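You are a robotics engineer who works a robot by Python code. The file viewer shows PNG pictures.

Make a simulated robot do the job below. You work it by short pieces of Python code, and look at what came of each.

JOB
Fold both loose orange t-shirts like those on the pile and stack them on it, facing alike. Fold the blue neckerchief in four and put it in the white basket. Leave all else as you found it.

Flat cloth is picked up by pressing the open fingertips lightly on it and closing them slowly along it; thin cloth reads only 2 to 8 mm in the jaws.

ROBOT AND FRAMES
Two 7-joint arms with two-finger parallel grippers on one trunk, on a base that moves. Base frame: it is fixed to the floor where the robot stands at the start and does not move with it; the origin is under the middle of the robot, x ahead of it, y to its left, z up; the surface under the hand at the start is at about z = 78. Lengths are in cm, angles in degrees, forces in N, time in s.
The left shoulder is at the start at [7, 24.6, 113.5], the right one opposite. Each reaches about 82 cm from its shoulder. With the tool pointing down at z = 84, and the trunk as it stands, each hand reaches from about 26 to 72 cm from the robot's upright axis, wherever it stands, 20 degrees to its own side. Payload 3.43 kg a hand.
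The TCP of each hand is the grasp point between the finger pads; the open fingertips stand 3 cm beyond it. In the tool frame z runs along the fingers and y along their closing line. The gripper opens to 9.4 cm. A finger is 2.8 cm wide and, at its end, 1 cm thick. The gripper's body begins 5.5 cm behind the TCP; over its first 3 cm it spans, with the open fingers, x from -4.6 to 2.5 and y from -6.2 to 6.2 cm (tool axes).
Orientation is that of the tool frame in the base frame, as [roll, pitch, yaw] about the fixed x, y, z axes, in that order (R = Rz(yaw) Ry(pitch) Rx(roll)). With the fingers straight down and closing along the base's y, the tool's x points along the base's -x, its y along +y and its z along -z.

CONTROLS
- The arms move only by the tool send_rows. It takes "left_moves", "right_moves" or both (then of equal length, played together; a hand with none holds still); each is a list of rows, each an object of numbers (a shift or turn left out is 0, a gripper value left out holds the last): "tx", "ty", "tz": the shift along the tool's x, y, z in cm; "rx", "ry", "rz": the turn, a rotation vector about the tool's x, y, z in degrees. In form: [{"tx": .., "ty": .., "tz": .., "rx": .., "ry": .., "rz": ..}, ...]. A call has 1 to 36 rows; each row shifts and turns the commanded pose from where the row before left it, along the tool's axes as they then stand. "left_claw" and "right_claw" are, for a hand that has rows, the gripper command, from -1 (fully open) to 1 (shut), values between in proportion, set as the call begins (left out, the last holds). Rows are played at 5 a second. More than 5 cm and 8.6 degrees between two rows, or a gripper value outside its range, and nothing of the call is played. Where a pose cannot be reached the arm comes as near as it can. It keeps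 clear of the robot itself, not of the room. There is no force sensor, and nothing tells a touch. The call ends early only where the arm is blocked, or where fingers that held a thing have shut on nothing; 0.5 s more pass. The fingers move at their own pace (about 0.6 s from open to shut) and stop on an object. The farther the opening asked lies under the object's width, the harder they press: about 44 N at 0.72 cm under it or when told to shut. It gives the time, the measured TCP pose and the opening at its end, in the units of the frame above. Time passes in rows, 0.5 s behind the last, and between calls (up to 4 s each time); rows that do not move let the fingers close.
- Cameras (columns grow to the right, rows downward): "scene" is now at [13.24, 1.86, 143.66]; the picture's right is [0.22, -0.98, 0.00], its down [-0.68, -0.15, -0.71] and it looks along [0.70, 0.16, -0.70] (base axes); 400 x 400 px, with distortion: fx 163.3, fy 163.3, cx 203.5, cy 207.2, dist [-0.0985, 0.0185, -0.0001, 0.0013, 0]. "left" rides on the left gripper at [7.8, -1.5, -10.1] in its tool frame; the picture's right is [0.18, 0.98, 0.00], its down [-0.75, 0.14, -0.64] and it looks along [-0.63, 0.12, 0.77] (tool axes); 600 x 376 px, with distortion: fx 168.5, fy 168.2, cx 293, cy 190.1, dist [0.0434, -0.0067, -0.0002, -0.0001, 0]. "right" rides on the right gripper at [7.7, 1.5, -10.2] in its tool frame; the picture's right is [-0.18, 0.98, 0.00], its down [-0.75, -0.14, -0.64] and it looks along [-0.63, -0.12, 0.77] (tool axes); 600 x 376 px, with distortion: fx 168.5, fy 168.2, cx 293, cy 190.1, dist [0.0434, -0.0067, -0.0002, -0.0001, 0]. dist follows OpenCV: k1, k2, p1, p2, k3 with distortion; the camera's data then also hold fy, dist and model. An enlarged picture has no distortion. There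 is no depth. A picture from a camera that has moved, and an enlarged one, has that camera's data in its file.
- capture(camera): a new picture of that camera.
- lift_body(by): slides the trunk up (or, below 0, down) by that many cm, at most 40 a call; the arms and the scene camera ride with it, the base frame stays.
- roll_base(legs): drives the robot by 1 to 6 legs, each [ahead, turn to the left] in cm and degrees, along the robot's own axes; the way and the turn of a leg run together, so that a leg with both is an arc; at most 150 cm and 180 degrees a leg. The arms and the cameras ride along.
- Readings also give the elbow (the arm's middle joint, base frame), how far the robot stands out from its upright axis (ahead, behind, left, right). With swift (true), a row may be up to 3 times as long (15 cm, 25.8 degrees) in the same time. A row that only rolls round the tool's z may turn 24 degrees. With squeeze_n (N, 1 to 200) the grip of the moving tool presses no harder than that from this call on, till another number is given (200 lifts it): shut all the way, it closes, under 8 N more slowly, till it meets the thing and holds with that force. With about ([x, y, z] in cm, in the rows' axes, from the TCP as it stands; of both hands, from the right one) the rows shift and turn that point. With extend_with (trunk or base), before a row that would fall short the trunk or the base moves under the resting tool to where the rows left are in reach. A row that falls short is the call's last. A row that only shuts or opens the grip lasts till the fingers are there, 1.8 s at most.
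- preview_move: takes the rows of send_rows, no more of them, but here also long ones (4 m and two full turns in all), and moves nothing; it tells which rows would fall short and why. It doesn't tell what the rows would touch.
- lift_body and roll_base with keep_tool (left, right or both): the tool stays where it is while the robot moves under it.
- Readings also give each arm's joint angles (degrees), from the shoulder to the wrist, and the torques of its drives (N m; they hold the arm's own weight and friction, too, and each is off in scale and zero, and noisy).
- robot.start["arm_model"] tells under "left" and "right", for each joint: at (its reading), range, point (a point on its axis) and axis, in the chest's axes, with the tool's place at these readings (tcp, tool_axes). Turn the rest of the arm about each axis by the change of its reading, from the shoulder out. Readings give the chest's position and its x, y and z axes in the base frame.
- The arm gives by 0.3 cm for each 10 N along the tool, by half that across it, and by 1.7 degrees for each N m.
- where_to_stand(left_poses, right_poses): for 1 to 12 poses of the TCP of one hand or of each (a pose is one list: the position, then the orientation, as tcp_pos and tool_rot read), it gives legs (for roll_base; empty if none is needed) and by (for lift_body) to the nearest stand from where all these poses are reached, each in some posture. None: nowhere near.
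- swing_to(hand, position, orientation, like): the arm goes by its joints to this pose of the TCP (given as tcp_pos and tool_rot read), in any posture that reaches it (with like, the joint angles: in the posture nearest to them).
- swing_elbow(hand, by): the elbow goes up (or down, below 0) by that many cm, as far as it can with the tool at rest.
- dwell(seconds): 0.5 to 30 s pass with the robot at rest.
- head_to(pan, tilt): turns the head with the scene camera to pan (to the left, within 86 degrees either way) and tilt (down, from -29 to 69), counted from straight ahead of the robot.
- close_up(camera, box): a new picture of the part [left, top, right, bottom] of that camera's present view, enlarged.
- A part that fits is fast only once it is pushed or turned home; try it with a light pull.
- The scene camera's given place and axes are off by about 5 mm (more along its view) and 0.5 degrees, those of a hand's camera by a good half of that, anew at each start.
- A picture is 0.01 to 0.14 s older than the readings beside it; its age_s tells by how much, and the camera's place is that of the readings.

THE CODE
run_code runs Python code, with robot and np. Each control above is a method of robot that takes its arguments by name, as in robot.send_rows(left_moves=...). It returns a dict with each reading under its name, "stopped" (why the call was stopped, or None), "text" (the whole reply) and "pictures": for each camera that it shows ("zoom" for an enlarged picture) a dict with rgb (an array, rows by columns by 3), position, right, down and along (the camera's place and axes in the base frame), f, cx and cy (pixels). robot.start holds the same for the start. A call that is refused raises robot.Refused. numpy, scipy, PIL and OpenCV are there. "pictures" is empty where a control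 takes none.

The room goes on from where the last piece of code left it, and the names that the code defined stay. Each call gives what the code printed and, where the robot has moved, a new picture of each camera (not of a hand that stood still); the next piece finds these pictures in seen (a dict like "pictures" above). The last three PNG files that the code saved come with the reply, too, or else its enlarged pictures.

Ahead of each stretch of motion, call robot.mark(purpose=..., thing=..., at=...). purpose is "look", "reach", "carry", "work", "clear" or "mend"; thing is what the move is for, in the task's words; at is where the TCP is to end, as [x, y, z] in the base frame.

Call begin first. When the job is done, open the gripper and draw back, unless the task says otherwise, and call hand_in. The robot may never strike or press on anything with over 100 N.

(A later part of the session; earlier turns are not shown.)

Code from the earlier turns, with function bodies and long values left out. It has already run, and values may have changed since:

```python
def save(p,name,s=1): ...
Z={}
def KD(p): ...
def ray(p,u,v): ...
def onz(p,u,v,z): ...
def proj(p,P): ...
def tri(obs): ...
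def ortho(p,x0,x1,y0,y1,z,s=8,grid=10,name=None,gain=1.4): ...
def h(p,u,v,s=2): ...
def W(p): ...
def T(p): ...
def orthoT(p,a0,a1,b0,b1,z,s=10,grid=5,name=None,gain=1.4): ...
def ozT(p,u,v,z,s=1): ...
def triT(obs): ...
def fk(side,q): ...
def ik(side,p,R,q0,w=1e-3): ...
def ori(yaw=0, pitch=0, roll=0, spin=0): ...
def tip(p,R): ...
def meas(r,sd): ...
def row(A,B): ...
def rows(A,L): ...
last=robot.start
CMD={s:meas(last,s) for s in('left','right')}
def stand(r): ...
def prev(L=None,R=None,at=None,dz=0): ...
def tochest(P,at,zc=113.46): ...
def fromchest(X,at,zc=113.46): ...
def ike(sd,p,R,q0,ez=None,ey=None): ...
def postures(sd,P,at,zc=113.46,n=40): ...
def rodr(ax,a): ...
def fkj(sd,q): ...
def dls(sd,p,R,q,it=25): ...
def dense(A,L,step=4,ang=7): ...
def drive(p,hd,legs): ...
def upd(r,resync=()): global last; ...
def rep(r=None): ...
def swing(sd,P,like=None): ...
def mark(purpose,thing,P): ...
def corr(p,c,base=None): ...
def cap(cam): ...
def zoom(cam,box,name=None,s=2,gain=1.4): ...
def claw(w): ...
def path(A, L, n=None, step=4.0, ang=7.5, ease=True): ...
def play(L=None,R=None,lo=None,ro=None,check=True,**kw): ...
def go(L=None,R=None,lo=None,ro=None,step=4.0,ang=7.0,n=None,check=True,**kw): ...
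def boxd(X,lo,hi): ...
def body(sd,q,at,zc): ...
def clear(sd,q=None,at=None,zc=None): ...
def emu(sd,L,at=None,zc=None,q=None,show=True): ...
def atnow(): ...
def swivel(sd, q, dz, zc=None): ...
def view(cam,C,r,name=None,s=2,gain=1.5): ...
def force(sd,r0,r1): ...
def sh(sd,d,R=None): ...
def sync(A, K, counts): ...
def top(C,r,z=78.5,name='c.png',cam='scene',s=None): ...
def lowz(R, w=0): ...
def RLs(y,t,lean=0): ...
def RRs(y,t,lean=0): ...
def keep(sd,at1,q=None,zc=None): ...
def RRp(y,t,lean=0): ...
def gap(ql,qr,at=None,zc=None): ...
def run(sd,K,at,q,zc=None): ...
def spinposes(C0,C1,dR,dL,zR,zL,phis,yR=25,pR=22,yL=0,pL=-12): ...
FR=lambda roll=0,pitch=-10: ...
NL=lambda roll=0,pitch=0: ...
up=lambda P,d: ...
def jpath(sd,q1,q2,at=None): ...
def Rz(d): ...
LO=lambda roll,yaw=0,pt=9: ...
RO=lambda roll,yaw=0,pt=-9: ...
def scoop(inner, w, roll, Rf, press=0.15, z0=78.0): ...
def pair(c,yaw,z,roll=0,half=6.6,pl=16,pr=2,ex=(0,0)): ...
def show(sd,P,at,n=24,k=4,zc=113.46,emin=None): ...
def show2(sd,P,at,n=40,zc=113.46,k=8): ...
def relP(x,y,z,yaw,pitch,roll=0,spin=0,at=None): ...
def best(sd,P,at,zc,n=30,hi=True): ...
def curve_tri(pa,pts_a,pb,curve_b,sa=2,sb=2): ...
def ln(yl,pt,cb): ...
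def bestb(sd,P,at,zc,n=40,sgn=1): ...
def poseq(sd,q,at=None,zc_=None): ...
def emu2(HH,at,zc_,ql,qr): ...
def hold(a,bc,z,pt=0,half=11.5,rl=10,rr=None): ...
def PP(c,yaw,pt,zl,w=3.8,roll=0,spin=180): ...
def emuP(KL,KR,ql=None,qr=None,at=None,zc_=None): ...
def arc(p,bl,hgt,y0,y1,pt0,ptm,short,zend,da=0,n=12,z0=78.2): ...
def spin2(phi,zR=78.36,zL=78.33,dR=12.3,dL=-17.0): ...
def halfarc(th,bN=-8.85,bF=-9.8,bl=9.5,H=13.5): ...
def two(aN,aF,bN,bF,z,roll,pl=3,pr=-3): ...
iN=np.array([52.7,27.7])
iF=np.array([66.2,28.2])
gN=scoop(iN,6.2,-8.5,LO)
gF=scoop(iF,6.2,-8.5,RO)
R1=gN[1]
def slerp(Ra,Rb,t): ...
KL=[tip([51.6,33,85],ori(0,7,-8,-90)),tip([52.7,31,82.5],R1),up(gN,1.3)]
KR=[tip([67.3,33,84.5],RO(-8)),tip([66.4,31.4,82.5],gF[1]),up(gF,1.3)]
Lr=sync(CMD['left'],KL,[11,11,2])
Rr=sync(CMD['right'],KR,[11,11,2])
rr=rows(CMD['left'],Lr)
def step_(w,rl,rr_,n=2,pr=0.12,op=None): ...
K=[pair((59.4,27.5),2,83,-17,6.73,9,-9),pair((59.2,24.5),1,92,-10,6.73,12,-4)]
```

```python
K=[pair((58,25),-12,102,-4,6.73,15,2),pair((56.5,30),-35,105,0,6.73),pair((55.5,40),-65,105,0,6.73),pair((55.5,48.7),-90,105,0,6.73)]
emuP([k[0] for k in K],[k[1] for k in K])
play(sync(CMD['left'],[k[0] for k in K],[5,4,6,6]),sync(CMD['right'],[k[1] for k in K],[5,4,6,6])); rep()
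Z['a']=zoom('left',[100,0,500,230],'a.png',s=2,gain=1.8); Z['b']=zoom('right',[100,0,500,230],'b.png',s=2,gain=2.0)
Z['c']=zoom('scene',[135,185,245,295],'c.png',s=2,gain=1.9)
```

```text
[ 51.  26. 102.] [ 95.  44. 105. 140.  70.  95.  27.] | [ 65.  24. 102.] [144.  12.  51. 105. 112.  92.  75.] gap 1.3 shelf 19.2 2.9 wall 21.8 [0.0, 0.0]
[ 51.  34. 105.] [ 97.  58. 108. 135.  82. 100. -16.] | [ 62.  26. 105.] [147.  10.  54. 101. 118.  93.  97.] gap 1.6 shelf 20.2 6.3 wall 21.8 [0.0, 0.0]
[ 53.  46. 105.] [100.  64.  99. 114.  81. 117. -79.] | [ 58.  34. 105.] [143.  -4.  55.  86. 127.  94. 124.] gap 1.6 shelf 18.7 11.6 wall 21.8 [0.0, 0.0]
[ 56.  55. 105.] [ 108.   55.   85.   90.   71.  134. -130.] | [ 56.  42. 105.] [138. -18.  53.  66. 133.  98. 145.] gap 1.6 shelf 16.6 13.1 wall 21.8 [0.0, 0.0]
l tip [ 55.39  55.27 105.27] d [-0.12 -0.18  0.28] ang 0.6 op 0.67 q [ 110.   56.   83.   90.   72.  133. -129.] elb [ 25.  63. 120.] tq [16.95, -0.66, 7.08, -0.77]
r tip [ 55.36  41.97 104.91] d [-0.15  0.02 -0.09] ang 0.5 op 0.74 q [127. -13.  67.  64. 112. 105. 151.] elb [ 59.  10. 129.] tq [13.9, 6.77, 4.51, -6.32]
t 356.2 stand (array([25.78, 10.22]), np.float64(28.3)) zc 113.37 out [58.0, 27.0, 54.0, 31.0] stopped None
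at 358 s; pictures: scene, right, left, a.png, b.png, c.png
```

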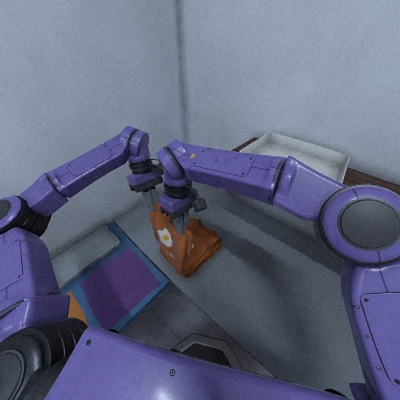

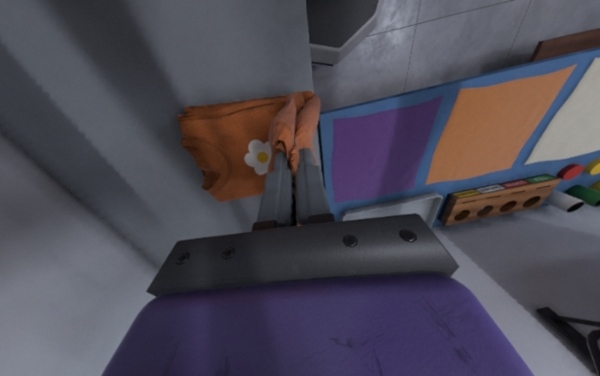

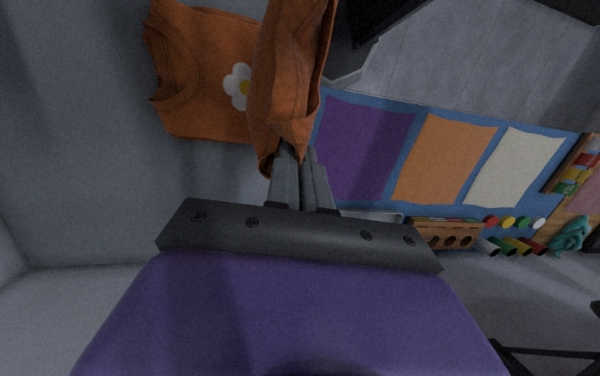

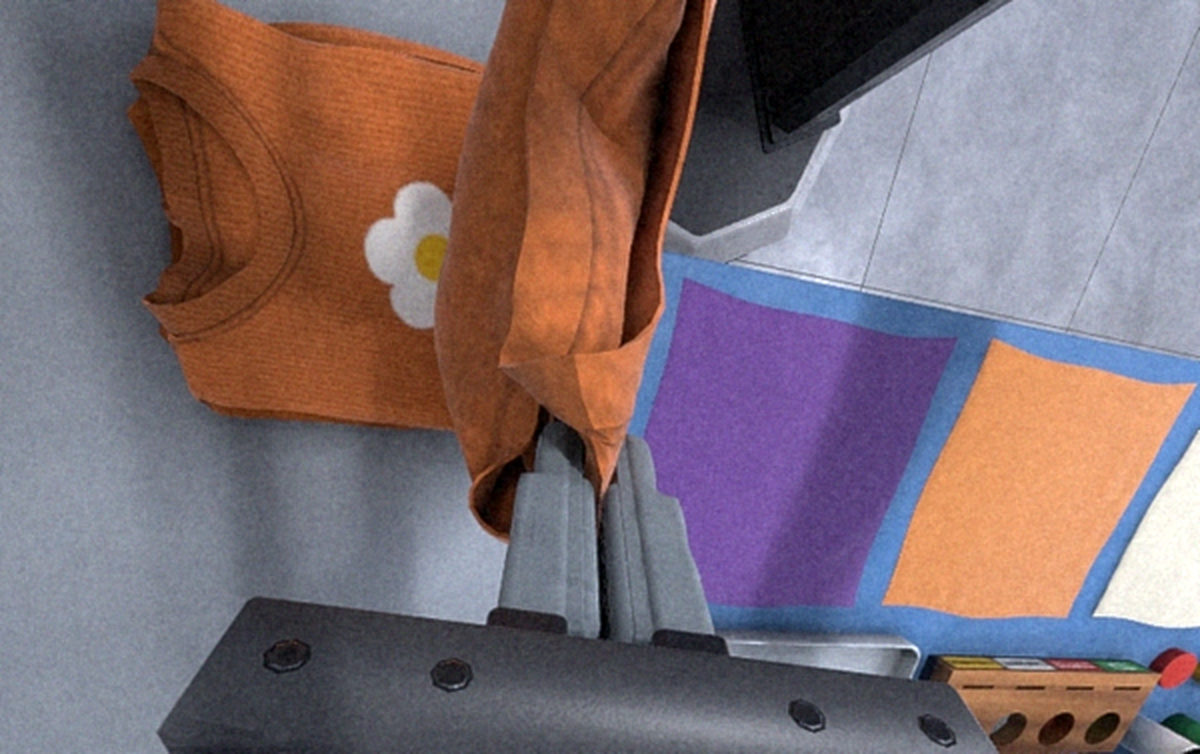

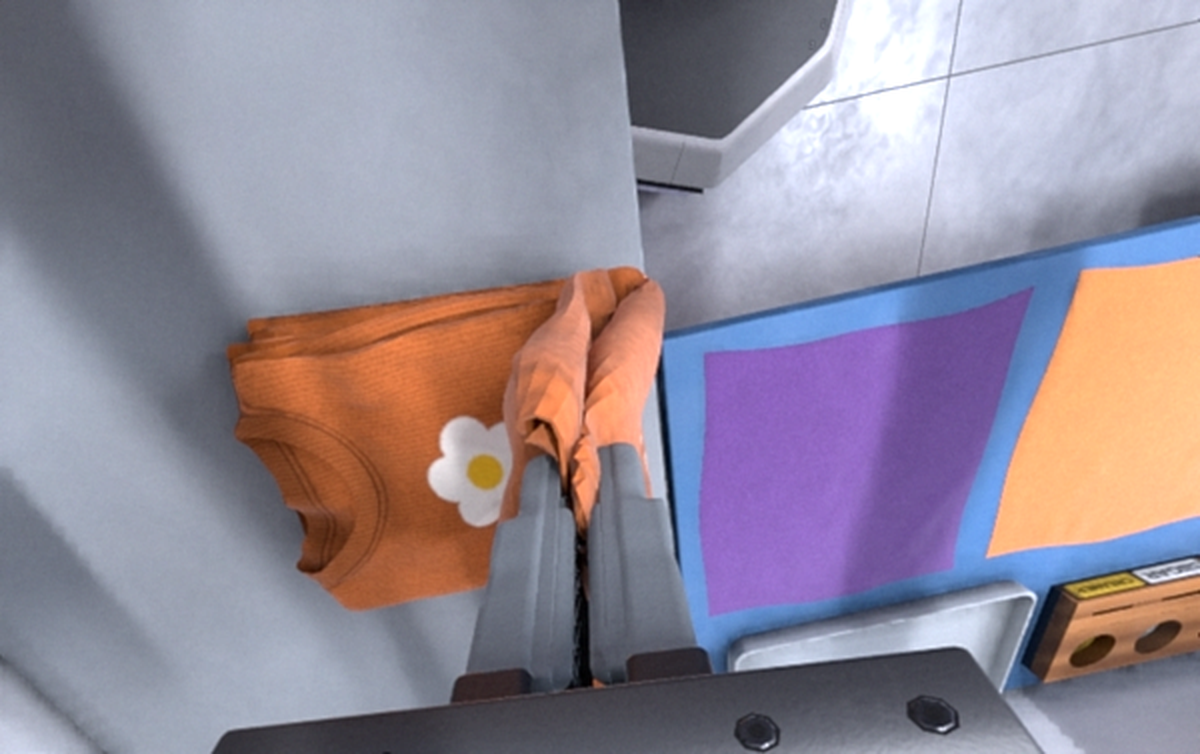

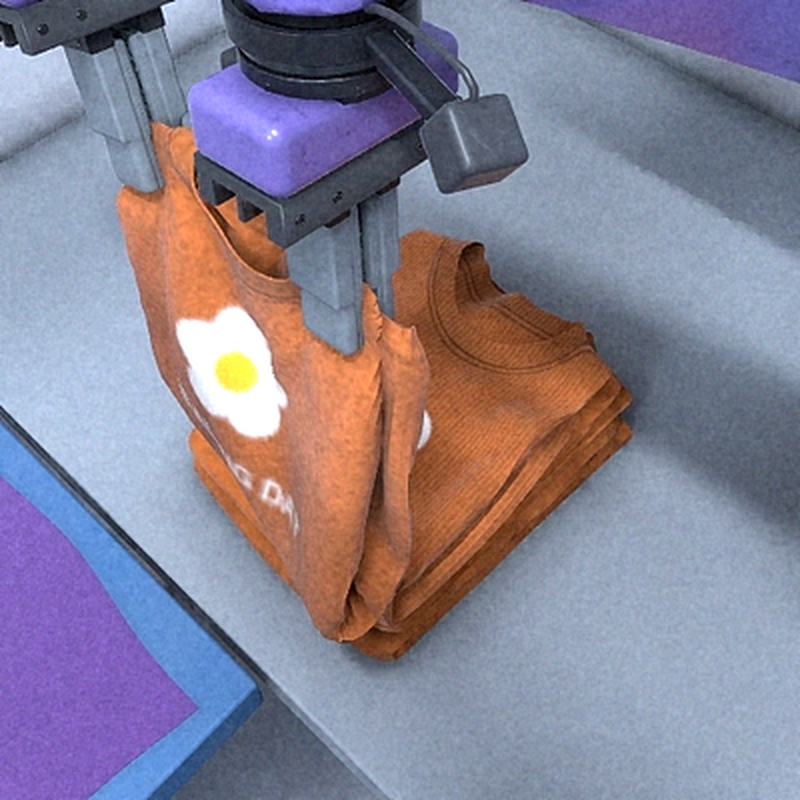

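```python
print('bottom right corner',triT([h(Z['c'],340,640),h(Z['b'],648,279)]))
print('flower',triT([h(Z['a'],432,258),h(Z['b'],485,470)]))
print('collar L',triT([h(Z['a'],145,300),h(Z['b'],298,570),h(Z['c'],482,242)]))
print('collar R',triT([h(Z['a'],131,78),h(Z['b'],236,435),h(Z['c'],594,335)]))
print('neck low',triT([h(Z['a'],303,228),h(Z['b'],385,500)]))
for uv in [(192,432),(215,420),(385,628),(392,660)]: print(uv,ozT(Z['c'],*uv,83,2),ozT(Z['c'],*uv,79,2))
print('bottom left?',ozT(Z['c'],200,430,87,2))
```

```text
bottom right corner (array([49.35, 38.89, 87.36]), [0.08, 0.08])
flower (array([60.99, 48.11, 84.56]), [0.01, 0.01])
collar L (array([75.67, 52.38, 84.72]), [0.14, 0.22, 0.11])
collar R (array([75.54, 42.58, 83.06]), [0.1, 0.29, 0.2])
neck low (array([67.32, 47.97, 86.25]), [0.12, 0.12])
(192, 432) [53.3 56.9 83. ] [54.39 59.46 79.  ]
(215, 420) [54.78 56.49 83.  ] [55.97 59.02 79.  ]
(385, 628) [52.34 39.21 83.  ] [53.38 40.61 79.  ]
(392, 660) [51.36 37.72 83.  ] [52.33 39.03 79.  ]
bottom left? [52.59 54.1  87.  ]
at 358 s; pictures: none, as the robot has not moved
```

```python
for uv in [(240,503),(290,585),(185,405)]: print(uv,ozT(Z['c'],*uv,87.3,2))
bc=48.1
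K=[pair((57.8,bc),-90,103.2,0,6.73),pair((59.6,bc),-90,100.0,0,6.73),pair((63.5,bc),-90,95.3,-2,6.73),pair((67.7,bc),-90,90.0,-4,6.73),pair((70.4,bc),-90,86.7,-5,6.73),pair((74,bc),-90,88,5,6.73),pair((74,bc),-90,93,12,6.73)]
emuP([k[0] for k in K],[k[1] for k in K])
print(robot.preview_move(left_moves=rows(CMD['left'],[k[0] for k in K]),right_moves=rows(CMD['right'],[k[1] for k in K]))['text'])
```

```text
(240, 503) [50.99 48.6  87.3 ]
(290, 585) [49.63 43.03 87.3 ]
(185, 405) [53.01 55.91 87.3 ]
[ 58.  55. 103.] [ 107.   51.   84.   86.   74.  129. -128.] | [ 58.  41. 103.] [125. -10.  65.  67. 111. 102. 151.] gap 1.6 shelf 14.5 10.9 wall 21.8 [0.0, 0.0]
[ 60.  55. 100.] [ 102.   49.   84.   83.   74.  125. -126.] | [ 60.  41. 100.] [122. -10.  63.  67. 111.  99. 151.] gap 1.6 shelf 13.4 9.7 wall 21.8 [0.0, 0.0]
[64. 55. 95.] [  97.   40.   83.   72.   74.  121. -129.] | [64. 41. 95.] [115.  -9.  59.  61. 110.  97. 146.] gap 1.6 shelf 9.9 5.2 wall 21.8 [0.0, 0.0]
[68. 55. 90.] [  92.   27.   80.   53.   74.  120. -135.] | [68. 41. 90.] [106. -11.  55.  51. 109.  97. 138.] gap 1.6 shelf 9.5 1.3 wall 21.8 [0.0, 0.0]
[70. 55. 87.] [  88.   15.   78.   33.   74.  121. -144.] | [70. 41. 87.] [ 99. -13.  53.  40. 108.  99. 131.] gap 1.6 shelf 10.7 2.2 wall 21.8 [0.0, 0.0]
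[74. 55. 88.] [  88.   17.   84.   36.   76.  111. -137.] | [74. 41. 88.] [103. -14.  50.  42. 104.  95. 134.] gap 1.6 shelf 9.4 0.5 wall 21.8 [0.0, 0.0]
[74. 55. 93.] [  91.   27.   89.   52.   77.  105. -127.] | [74. 41. 93.] [112. -12.  51.  51. 103.  94. 140.] gap 1.6 shelf 5.7 0.0 wall 21.8 [0.0, 0.0]
every row is in reach
at 359 s; pictures: scene
```

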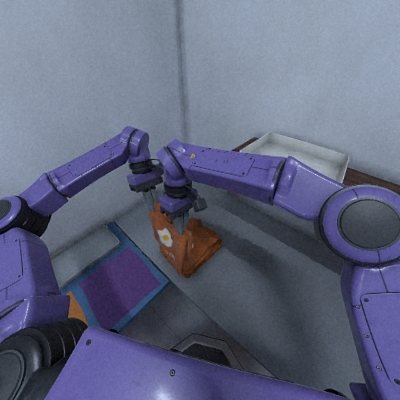

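```python
K=[pair((56.8,bc),-90,103.0,2,6.73),pair((58.8,bc),-90,99.8,4,6.73),pair((63.0,bc),-90,95.2,8,6.73),pair((67.4,bc),-90,90.0,10,6.73),pair((70.4,bc),-90,86.8,10,6.73),pair((74.5,bc),-90,88,20,6.73),pair((74.5,bc),-90,92,28,6.73)]
emuP([k[0] for k in K],[k[1] for k in K]);
```

```text
[ 57.  55. 103.] [ 106.   55.   85.   90.   74.  127. -125.] | [ 57.  41. 103.] [127. -11.  66.  69. 111. 101. 154.] gap 1.6 shelf 15.6 12.2 wall 21.8 [0.0, 0.0]
[ 59.  55. 100.] [ 101.   54.   87.   89.   75.  120. -122.] | [ 59.  41. 100.] [124. -11.  63.  70. 109.  97. 155.] gap 1.6 shelf 14.9 11.1 wall 21.8 [0.0, 0.0]
[63. 55. 95.] [  94.   49.   88.   84.   76.  109. -119.] | [63. 41. 95.] [120. -11.  59.  68. 106.  91. 155.] gap 1.6 shelf 12.6 9.5 wall 21.8 [0.0, 0.0]
[67. 55. 90.] [  88.   41.   89.   74.   77.  101. -119.] | [67. 41. 90.] [113. -12.  54.  63. 104.  87. 153.] gap 1.6 shelf 11.7 6.3 wall 21.8 [0.0, 0.0]
[70. 55. 87.] [  85.   34.   88.   63.   77.   99. -122.] | [70. 41. 87.] [107. -13.  51.  56. 103.  86. 149.] gap 1.6 shelf 12.2 5.0 wall 21.8 [0.0, 0.0]
[74. 55. 88.] [  83.   33.   93.   62.   78.   89. -118.] | [74. 41. 88.] [110. -14.  47.  56.  99.  83. 152.] gap 1.6 shelf 10.7 4.3 wall 21.8 [0.0, 0.0]
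[74. 55. 92.] [  83.   40.   97.   73.   78.   83. -111.] | [74. 41. 92.] [117. -15.  47.  63.  96.  83. 158.] gap 1.4 shelf 8.9 5.8 wall 21.8 [0.0, 0.0]
at 359 s; pictures: none, as the robot has not moved
```

```python
mark('carry','folded second t-shirt (onto the pile)',K[4][1])
KK=K[:4]+[pair((69.8,bc),-90,87.4,10,6.73)]
play(sync(CMD['left'],[k[0] for k in KK],[2,2,3,3,3]),sync(CMD['right'],[k[1] for k in KK],[2,2,3,3,3])); rep()
Z['a']=zoom('left',[150,0,550,230],'a.png',s=2,gain=1.8); Z['b']=zoom('right',[150,0,550,230],'b.png',s=2,gain=2.0)
Z['c']=view('scene',[62,48,85],17,'c.png',s=2,gain=1.9)
```

```text
l tip [69.71 54.8  87.6 ] d [-0.09 -0.04  0.2 ] ang 0.4 op 0.67 q [  86.   36.   89.   66.   76.  100. -121.] elb [ 36.  60. 111.] tq [21.67, 1.34, 7.15, 1.76]
r tip [69.74 41.29 87.37] d [-0.06 -0.08 -0.03] ang 0.2 op 0.74 q [108. -13.  51.  58. 104.  86. 150.] elb [ 63.  12. 120.] tq [17.31, 3.39, 3.73, -5.37]
t 362.1 stand (array([25.78, 10.21]), np.float64(28.3)) zc 113.42 out [67.0, 27.0, 46.0, 31.0] stopped None
at 364 s; pictures: scene, right, left, a.png, b.png, c.png
```

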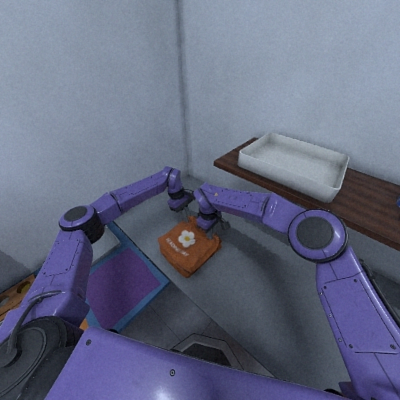

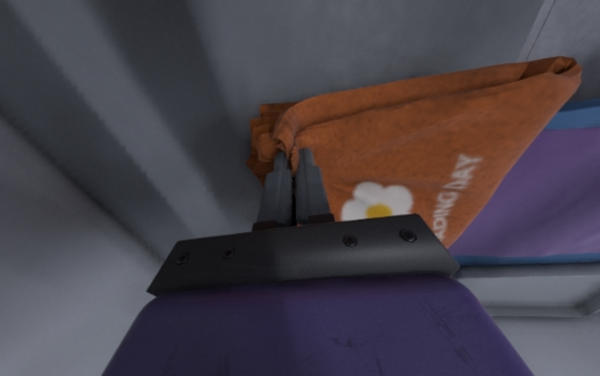

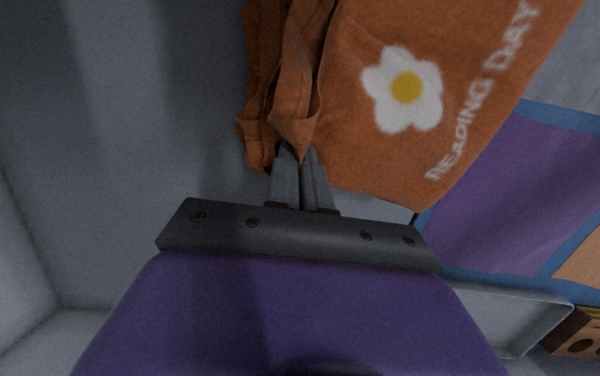

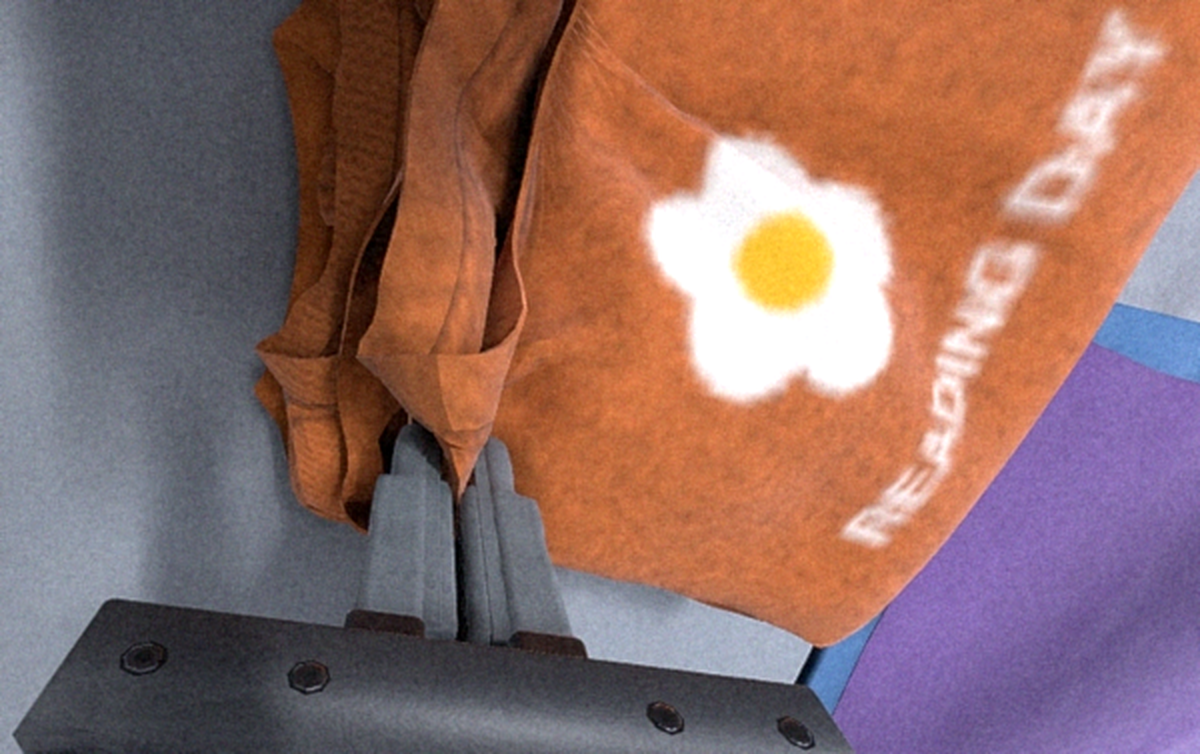

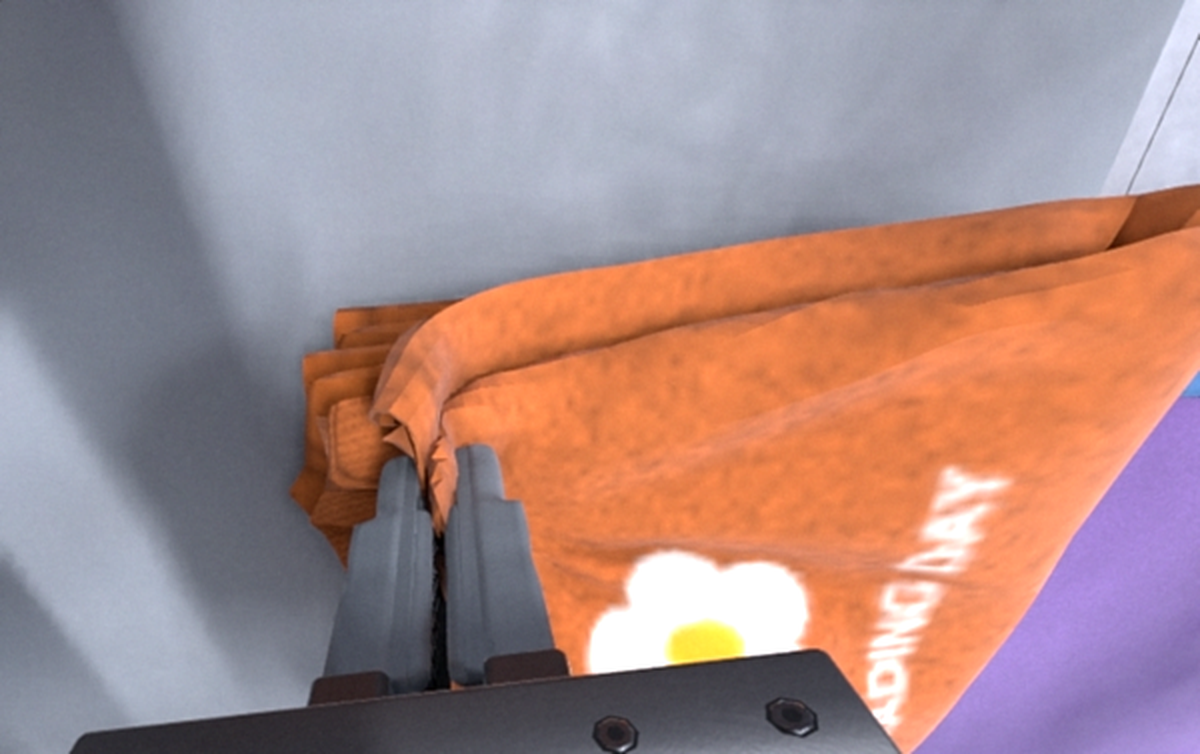

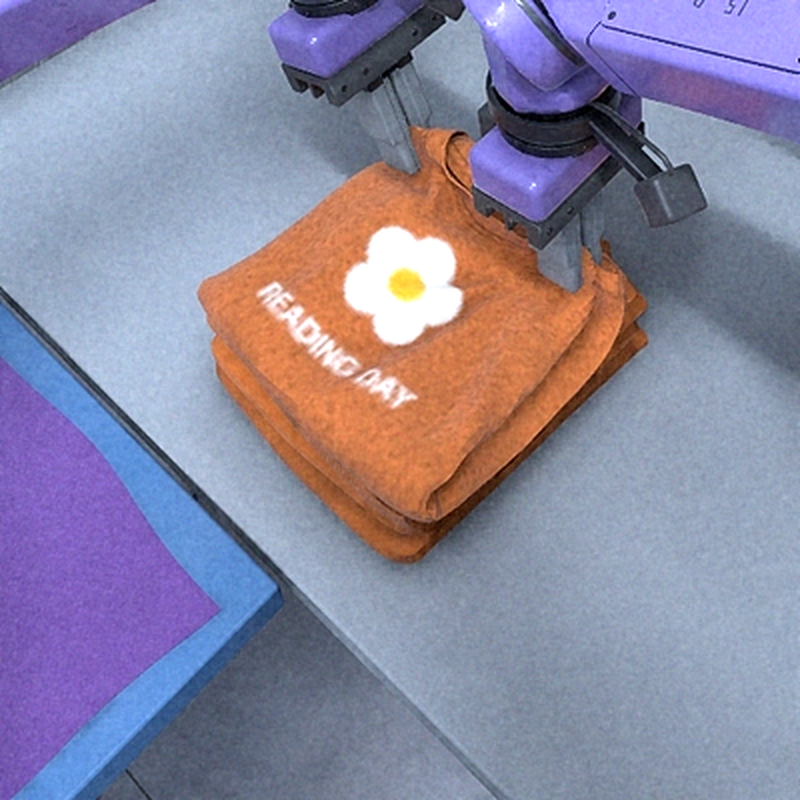

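```python
for uv in [(432,515),(200,290)]: print(uv,ozT(Z['c'],*uv,85,2))
s0=pair((70.3,bc),-90,86.8,8,6.73)
go([s0[0]],[s0[1]],n=1)
KK=[pair((71.0,bc),-90,87.0,9,6.73),pair((76.0,bc),-90,87.6,18,6.73),pair((76.0,bc),-90,92,28,6.73)]
a_,b_=emuP([k[0] for k in KK],[k[1] for k in KK])
mark('clear','folded second t-shirt',KK[-1][1])
play(sync(CMD['left'],[k[0] for k in KK],[2,4,3]),sync(CMD['right'],[k[1] for k in KK],[2,4,3]),lo=3.8,ro=3.8); rep()
Z['a']=zoom('left',[150,0,550,230],'a.png',s=2,gain=1.8); Z['b']=zoom('right',[150,0,550,230],'b.png',s=2,gain=2.0)
Z['c']=view('scene',[64,48,85],17,'c.png',s=2,gain=1.9)
```

```text
(432, 515) [53.43 37.99 85.  ]
(200, 290) [54.38 59.1  85.  ]
[71. 55. 87.] [  85.   31.   88.   59.   77.  101. -124.] | [71. 41. 87.] [107. -13.  50.  54. 104.  87. 147.] gap 1.6 shelf 11.7 4.1 wall 21.8 [0.0, 0.0]
[76. 55. 88.] [  84.   27.   93.   53.   78.   92. -123.] | [76. 41. 88.] [107. -14.  47.  51. 100.  85. 147.] gap 1.6 shelf 10.2 2.8 wall 21.8 [0.0, 0.0]
[76. 55. 92.] [  83.   37.   98.   68.   78.   84. -112.] | [76. 41. 92.] [116. -15.  46.  60.  96.  83. 156.] gap 1.4 shelf 8.0 4.3 wall 21.8 [0.0, 0.0]
l tip [75.87 54.8  92.24] d [-0.14 -0.05  0.25] ang 0.5 op 3.76 q [  84.   38.   97.   70.   78.   83. -111.] elb [ 35.  60. 111.] tq [22.07, 0.46, 7.27, 1.92]
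r tip [75.95 41.36 91.95] d [-0.05  0.01 -0.06] ang 0.4 op 3.74 q [116. -16.  46.  59.  95.  84. 155.] elb [ 62.  12. 123.] tq [17.19, 3.59, 2.82, -6.97]
t 368.2 stand (array([25.78, 10.22]), np.float64(28.3)) zc 113.42 out [69.0, 27.0, 47.0, 31.0] stopped None
at 368 s; pictures: scene, right, left, a.png, b.png, c.png
```

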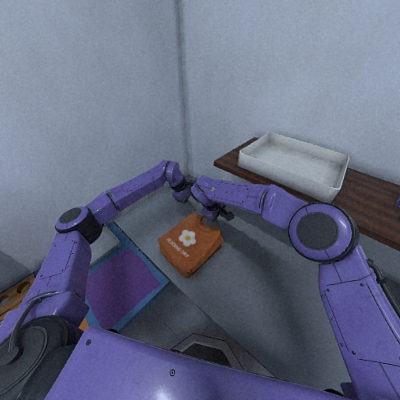

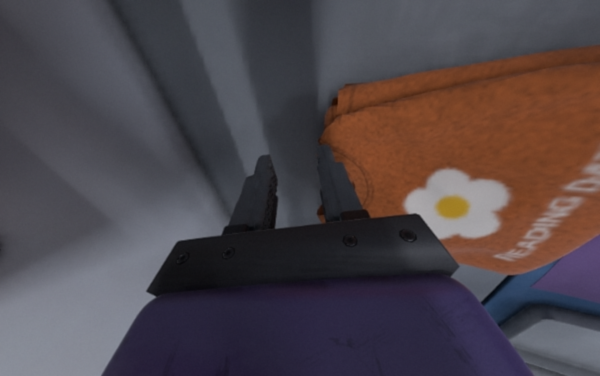

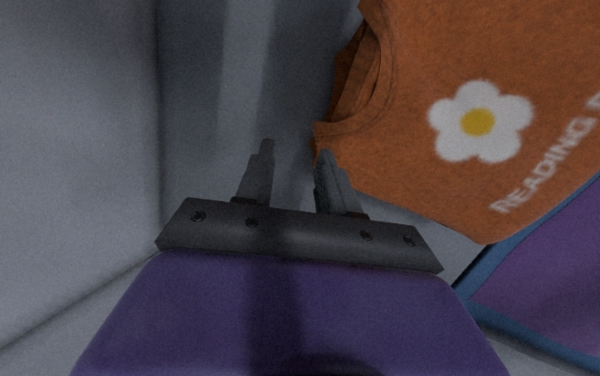

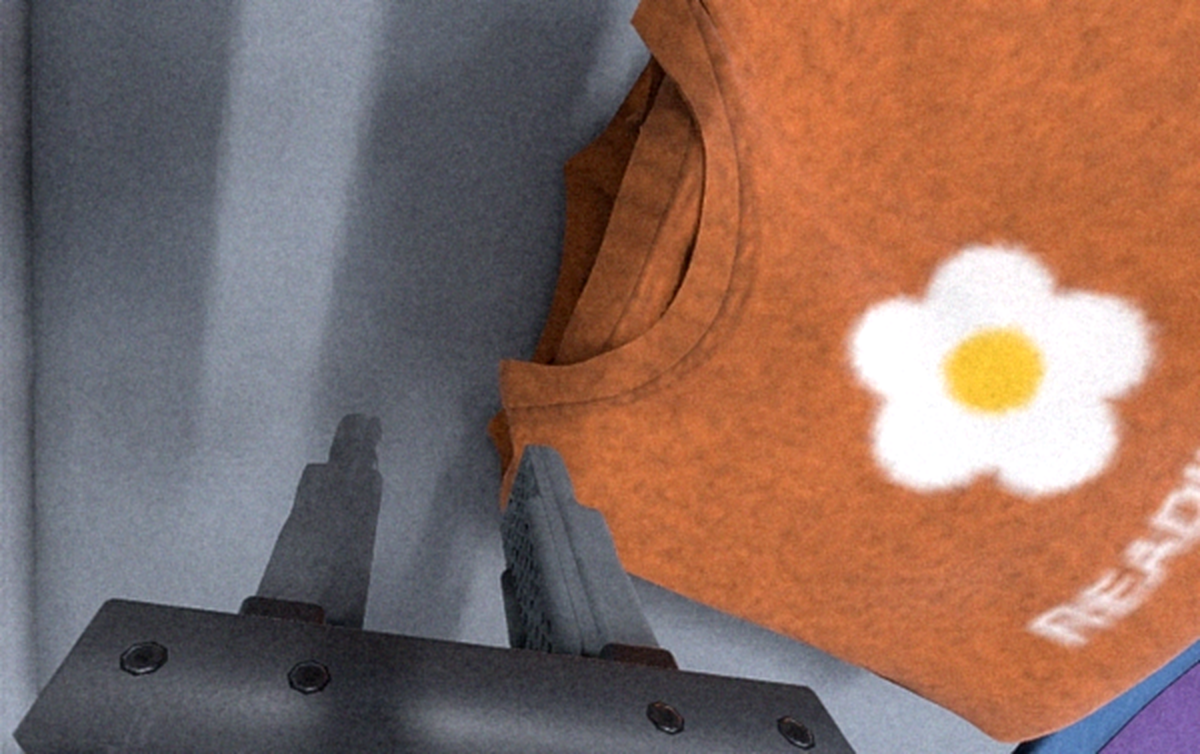

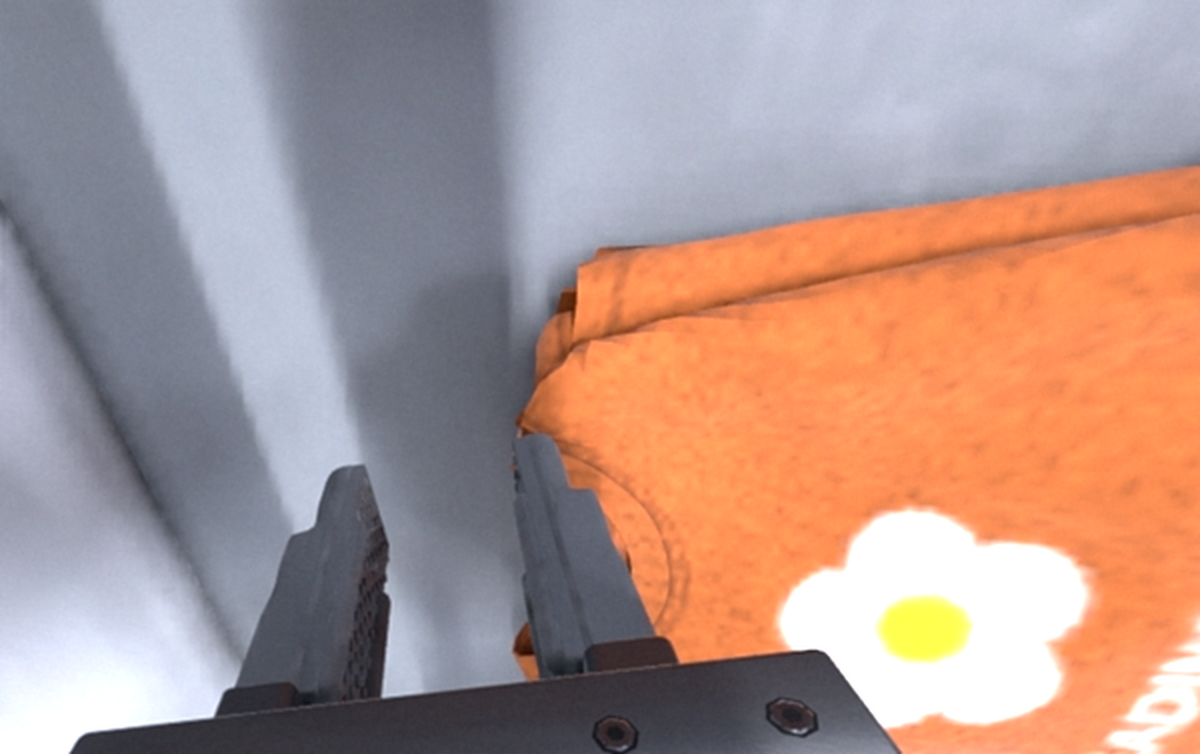

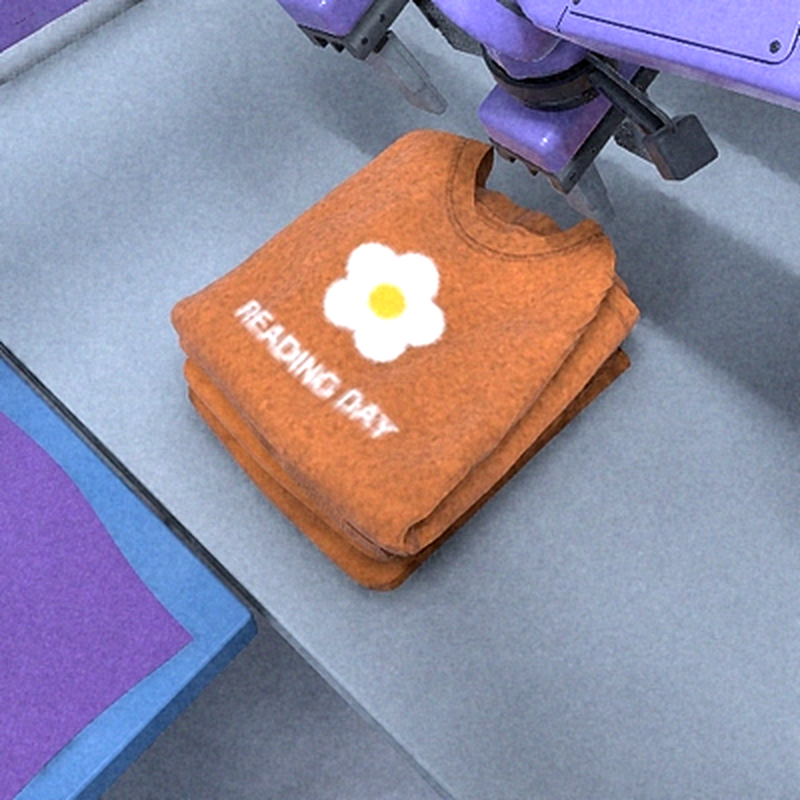

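```python
KL=[tip([66,56,98],ori(0,30,-12,-90)),relP(46,26,106,-70,72,0,180)]
KR=[tip([66,36,98],ori(0,26,0,-110)),relP(50,-2,112,10,40,0,180)]
ql,qr=emuP(KL,KR)
for at_ in ([25.8,10.2,14],[25.8,10.2,0],[12,10.2,0]): print(at_,clear('right',qr,at_),clear('left',ql,at_))
print(np.round(KL[1][0],1),np.round(KR[1][0],1))
```

```text
[66. 56. 98.] [  80.   65.  105.  100.   85.   74. -113.] | [66. 36. 98.] [137. -13.  54.  89.  93.  87. 155.] gap 7.6 shelf 16.1 11.6 wall 21.8 [0.0, 0.0]
[ 54.  55. 106.] [  66.   92.  111.  109.  145.   72. -104.] | [ 71.  32. 112.] [157.  14.  55. 114.  83.  67.  64.] gap 28.7 shelf 30.1 9.1 wall 21.8 [0.0, 0.0]
[25.8, 10.2, 14] {'shelf': 6.7, 'wall': 16.4, 'table': 29.4} {'shelf': 15.6, 'wall': 65.8, 'table': 26.1}
[25.8, 10.2, 0] {'shelf': 6.8, 'wall': 10.7, 'table': 29.4} {'shelf': 4.6, 'wall': 64.8, 'table': 26.1}
[12, 10.2, 0] {'shelf': 18.8, 'wall': 10.7, 'table': 29.4} {'shelf': 15.9, 'wall': 64.8, 'table': 26.1}
[ 52.1  57.1 106.8] [ 68.9  31.2 114.2]
at 368 s; pictures: none, as the robot has not moved
```

```python
KL=[tip([66,56,98],ori(0,30,-12,-90)),relP(44,26,104,-70,70,0,180)]
KR=[tip([66,36,98],ori(0,26,0,-110)),relP(47,-2,112,10,36,0,180)]
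ql,qr=emuP(KL,KR)
mark('reach','blue neckerchief',tip([80,-4,125],ori(0,36,0,180)))
play(sync(CMD['left'],KL,[4,10]),sync(CMD['right'],KR,[4,10]),lo=5,ro=4); rep()
for at_ in ([25.8,10.2,0],): print(at_,clear('right',np.array(last['right_joint angles']),at_),clear('left',np.array(last['left_joint angles']),at_))
```

```text
[66. 56. 98.] [  80.   65.  105.  100.   85.   74. -113.] | [66. 36. 98.] [137. -13.  54.  89.  93.  87. 155.] gap 7.6 shelf 16.1 11.6 wall 21.8 [0.0, 0.0]
[ 52.  54. 104.] [  66.   96.  108.  113.  145.   71. -105.] | [ 68.  31. 112.] [157.  16.  58. 116.  86.  72.  60.] gap 28.5 shelf 31.4 11.4 wall 21.8 [0.0, 0.0]
Traceback (most recent call last):
  File "code178", line 5, in <module>
    play(sync(CMD['left'],KL,[4,10]),sync(CMD['right'],KR,[4,10]),lo=5,ro=4); rep()
    ~~~~^^^^^^^^^^^^^^^^^^^^^^^^^^^^^^^^^^^^^^^^^^^^^^^^^^^^^^^^^^^^^^^^^^^^
  File "code18", line 28, in play
    r=robot.send_rows(**a,**kw); upd(r)
Refused: row 5 steps farther than a row can; nothing moved
at 368 s; pictures: scene
```

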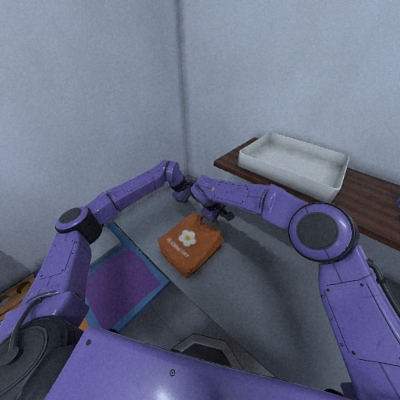

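```python
rep()
play(sync(CMD['left'],KL,[4,14]),sync(CMD['right'],KR,[4,14]),lo=5,ro=4); rep()
cr=clear('right',np.array(last['right_joint angles']),[25.8,10.2,0]); cl=clear('left',np.array(last['left_joint angles']),[25.8,10.2,0]); print(cr,cl)
if cr['wall']>3 and cr['shelf']>3 and cl['shelf']>3:
    r=robot.roll_base(legs=[[0,-28.3],[-13,0]]); upd(r,['left','right'])
    r=robot.lift_body(by=12.4); upd(r,['left','right']); rep()
    Z['c']=view('scene',[88,-12,119],17,'c.png',s=2,gain=1.6)
```

```text
l tip [75.87 54.8  92.24] d [-0.14 -0.05  0.25] ang 0.5 op 3.76 q [  84.   38.   97.   70.   78.   83. -111.] elb [ 35.  60. 111.] tq [22.07, 0.46, 7.27, 1.92]
r tip [75.95 41.36 91.95] d [-0.05  0.01 -0.06] ang 0.4 op 3.74 q [116. -16.  46.  59.  95.  84. 155.] elb [ 62.  12. 123.] tq [17.19, 3.59, 2.82, -6.97]
t 368.2 stand (array([25.78, 10.22]), np.float64(28.3)) zc 113.42 out [69.0, 27.0, 47.0, 31.0] stopped None
l tip [ 52.03  53.77 104.25] d [-0.18 -0.21  0.25] ang 0.5 op 4.96 q [  73.   97.  101.  114.  144.   71. -105.] elb [  6.  61. 114.] tq [9.32, 3.64, 7.01, 0.87]
r tip [ 67.98  30.76 112.02] d [-0.14  0.01  0.01] ang 0.4 op 4.05 q [155.  17.  60. 116.  84.  74.  60.] elb [ 58.  -7. 139.] tq [10.4, 3.61, 3.36, -7.09]
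t 372.4 stand (array([25.78, 10.22]), np.float64(28.3)) zc 113.5 out [48.0, 27.0, 60.0, 37.0] stopped None
{'shelf': 9.4, 'wall': 9.5, 'table': 29.5} {'shelf': 7.0, 'wall': 64.8, 'table': 24.8}
l tip [ 56.75  36.23 116.5 ] d [0. 0. 0.] ang 0.0 op 4.96 q [  73.   97.  101.  114.  144.   71. -105.] elb [ 20.  64. 127.] tq [9.47, 3.64, 7.12, 1.35]
r tip [ 59.96   8.47 124.28] d [0. 0. 0.] ang 0.0 op 4.05 q [155.  17.  60. 116.  83.  74.  61.] elb [ 33. -21. 151.] tq [10.49, 3.32, 3.81, -7.52]
t 378.0 stand (array([13.03, 10.35]), np.float64(0.10000000000000053)) zc 125.86 out [48.0, 27.0, 60.0, 37.0] stopped None
at 378 s; pictures: scene, right, left, c.png
```

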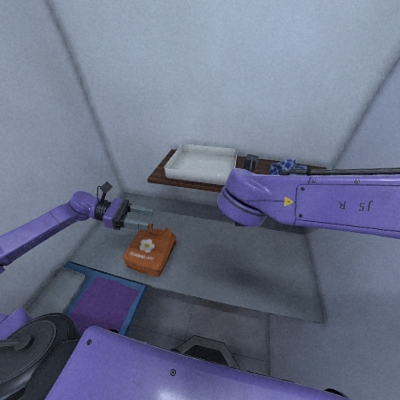

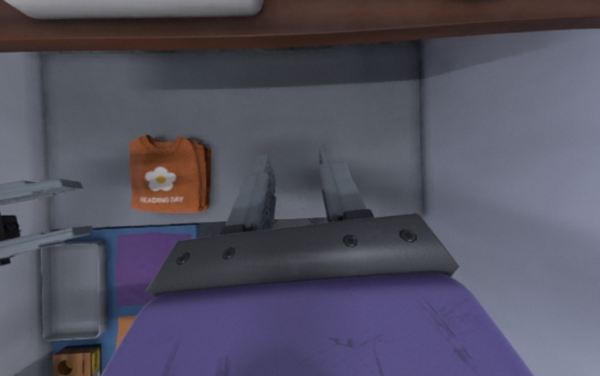

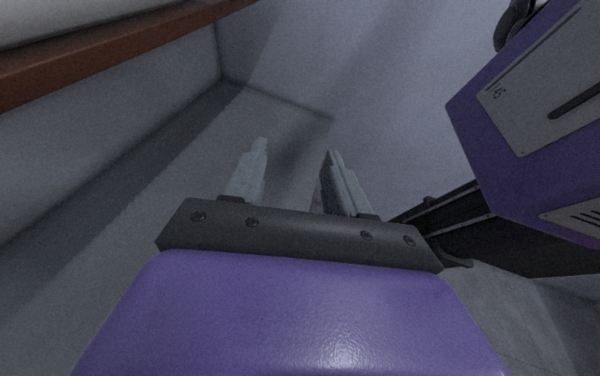

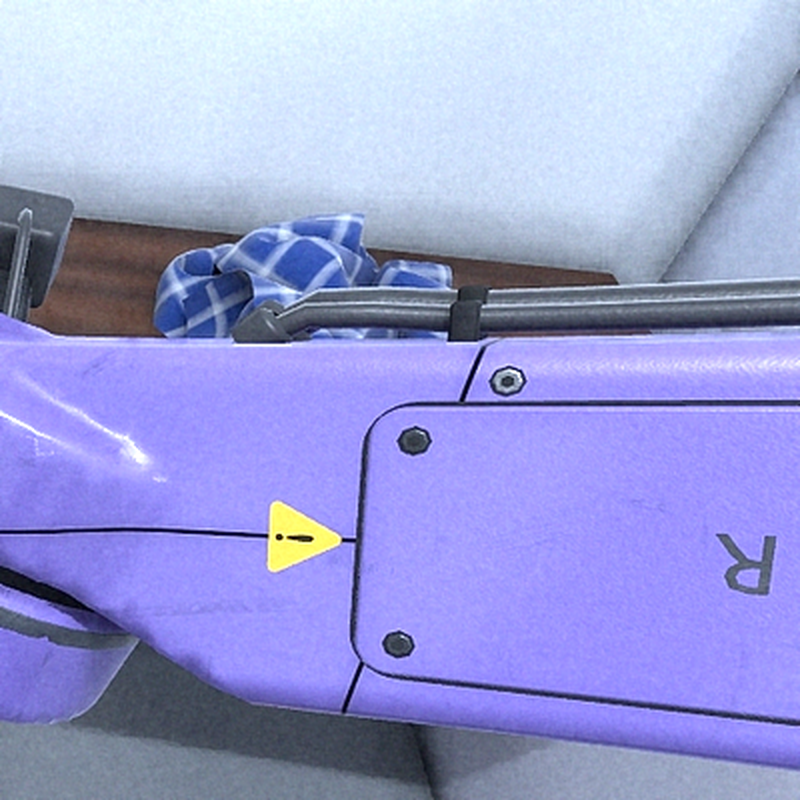

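```python
KR=[tip([79,-1.5,128],ori(-8,58,0,180))]
emuP([CMD['left']],KR)
mark('reach','blue neckerchief',KR[-1])
go(None,KR); rep()
Z['b']=zoom('right',[200,0,520,200],'b.png',s=2,gain=1.5)
Z['c']=view('scene',[88,-12,119],17,'c.png',s=2,gain=1.6)
```

```text
[ 57.  36. 117.] [  73.   96.  101.  114.  144.   70. -104.] | [ 79.  -2. 128.] [147.  11.  42.  96.  61.  67.  77.] gap 36.2 shelf 16.0 13.6 wall 12.1 [0.0, 0.0]
l tip [ 56.65  36.27 116.55] d [-0.1   0.03  0.05] ang 0.0 op 4.96 q [  73.   97.  101.  114.  144.   71. -105.] elb [ 20.  64. 127.] tq [8.96, 2.66, 6.97, 1.16]
r tip [ 78.93  -1.6  128.12] d [-0.06 -0.09  0.12] ang 0.2 op 4.05 q [147.  11.  42.  96.  61.  67.  76.] elb [ 37. -18. 149.] tq [14.99, 2.88, 3.33, -7.39]
t 379.8 stand (array([13.03, 10.35]), np.float64(0.10000000000000053)) zc 125.87 out [67.0, 27.0, 60.0, 35.0] stopped None
at 380 s; pictures: scene, right, b.png, c.png
```

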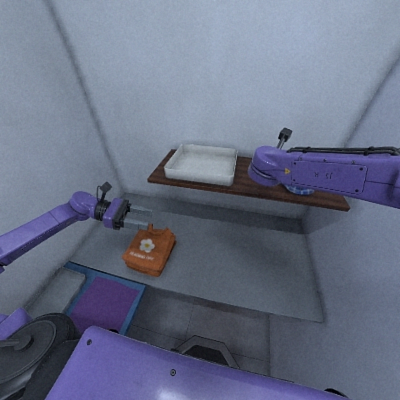

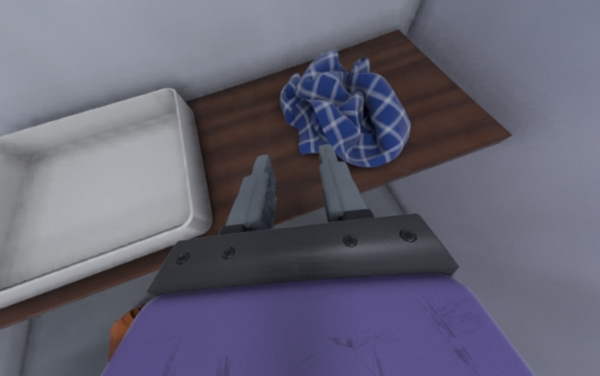

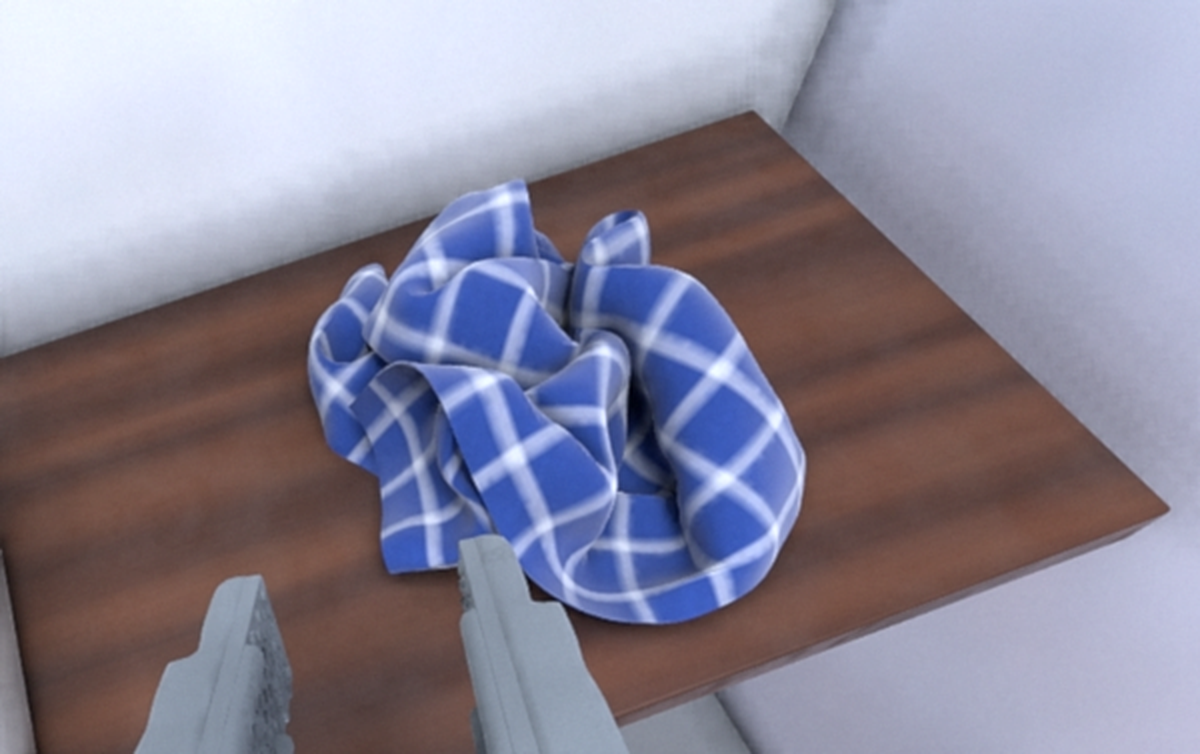

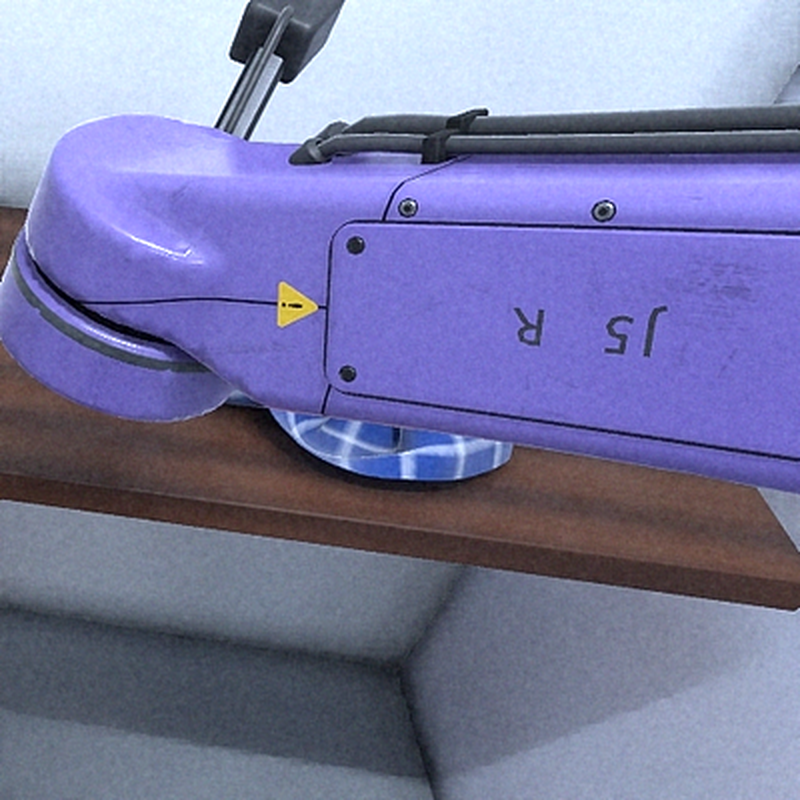

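```python
Z['b']=zoom('right',[272,95,342,165],'b.png',s=2,gain=1.5)
pr=cap('right'); orthoT(pr,80,96,-14,2,117.1,50,2,'a.png',1.5)
print(Z.keys())
```

```text
dict_keys(['a', 'b', 'c', 'lp', 'rp', 'sp', 'lk', 'lc', 'sk', 'rs', 'ss', 'sl', 'sb', 'rf', 'lf', 'l1', 'l2', 's2', 'r2', 'l3', 'r3', 'l', 'r', 's', 'c1', 'c2', 'a2'])
at 380 s; pictures: b.png, a.png
```

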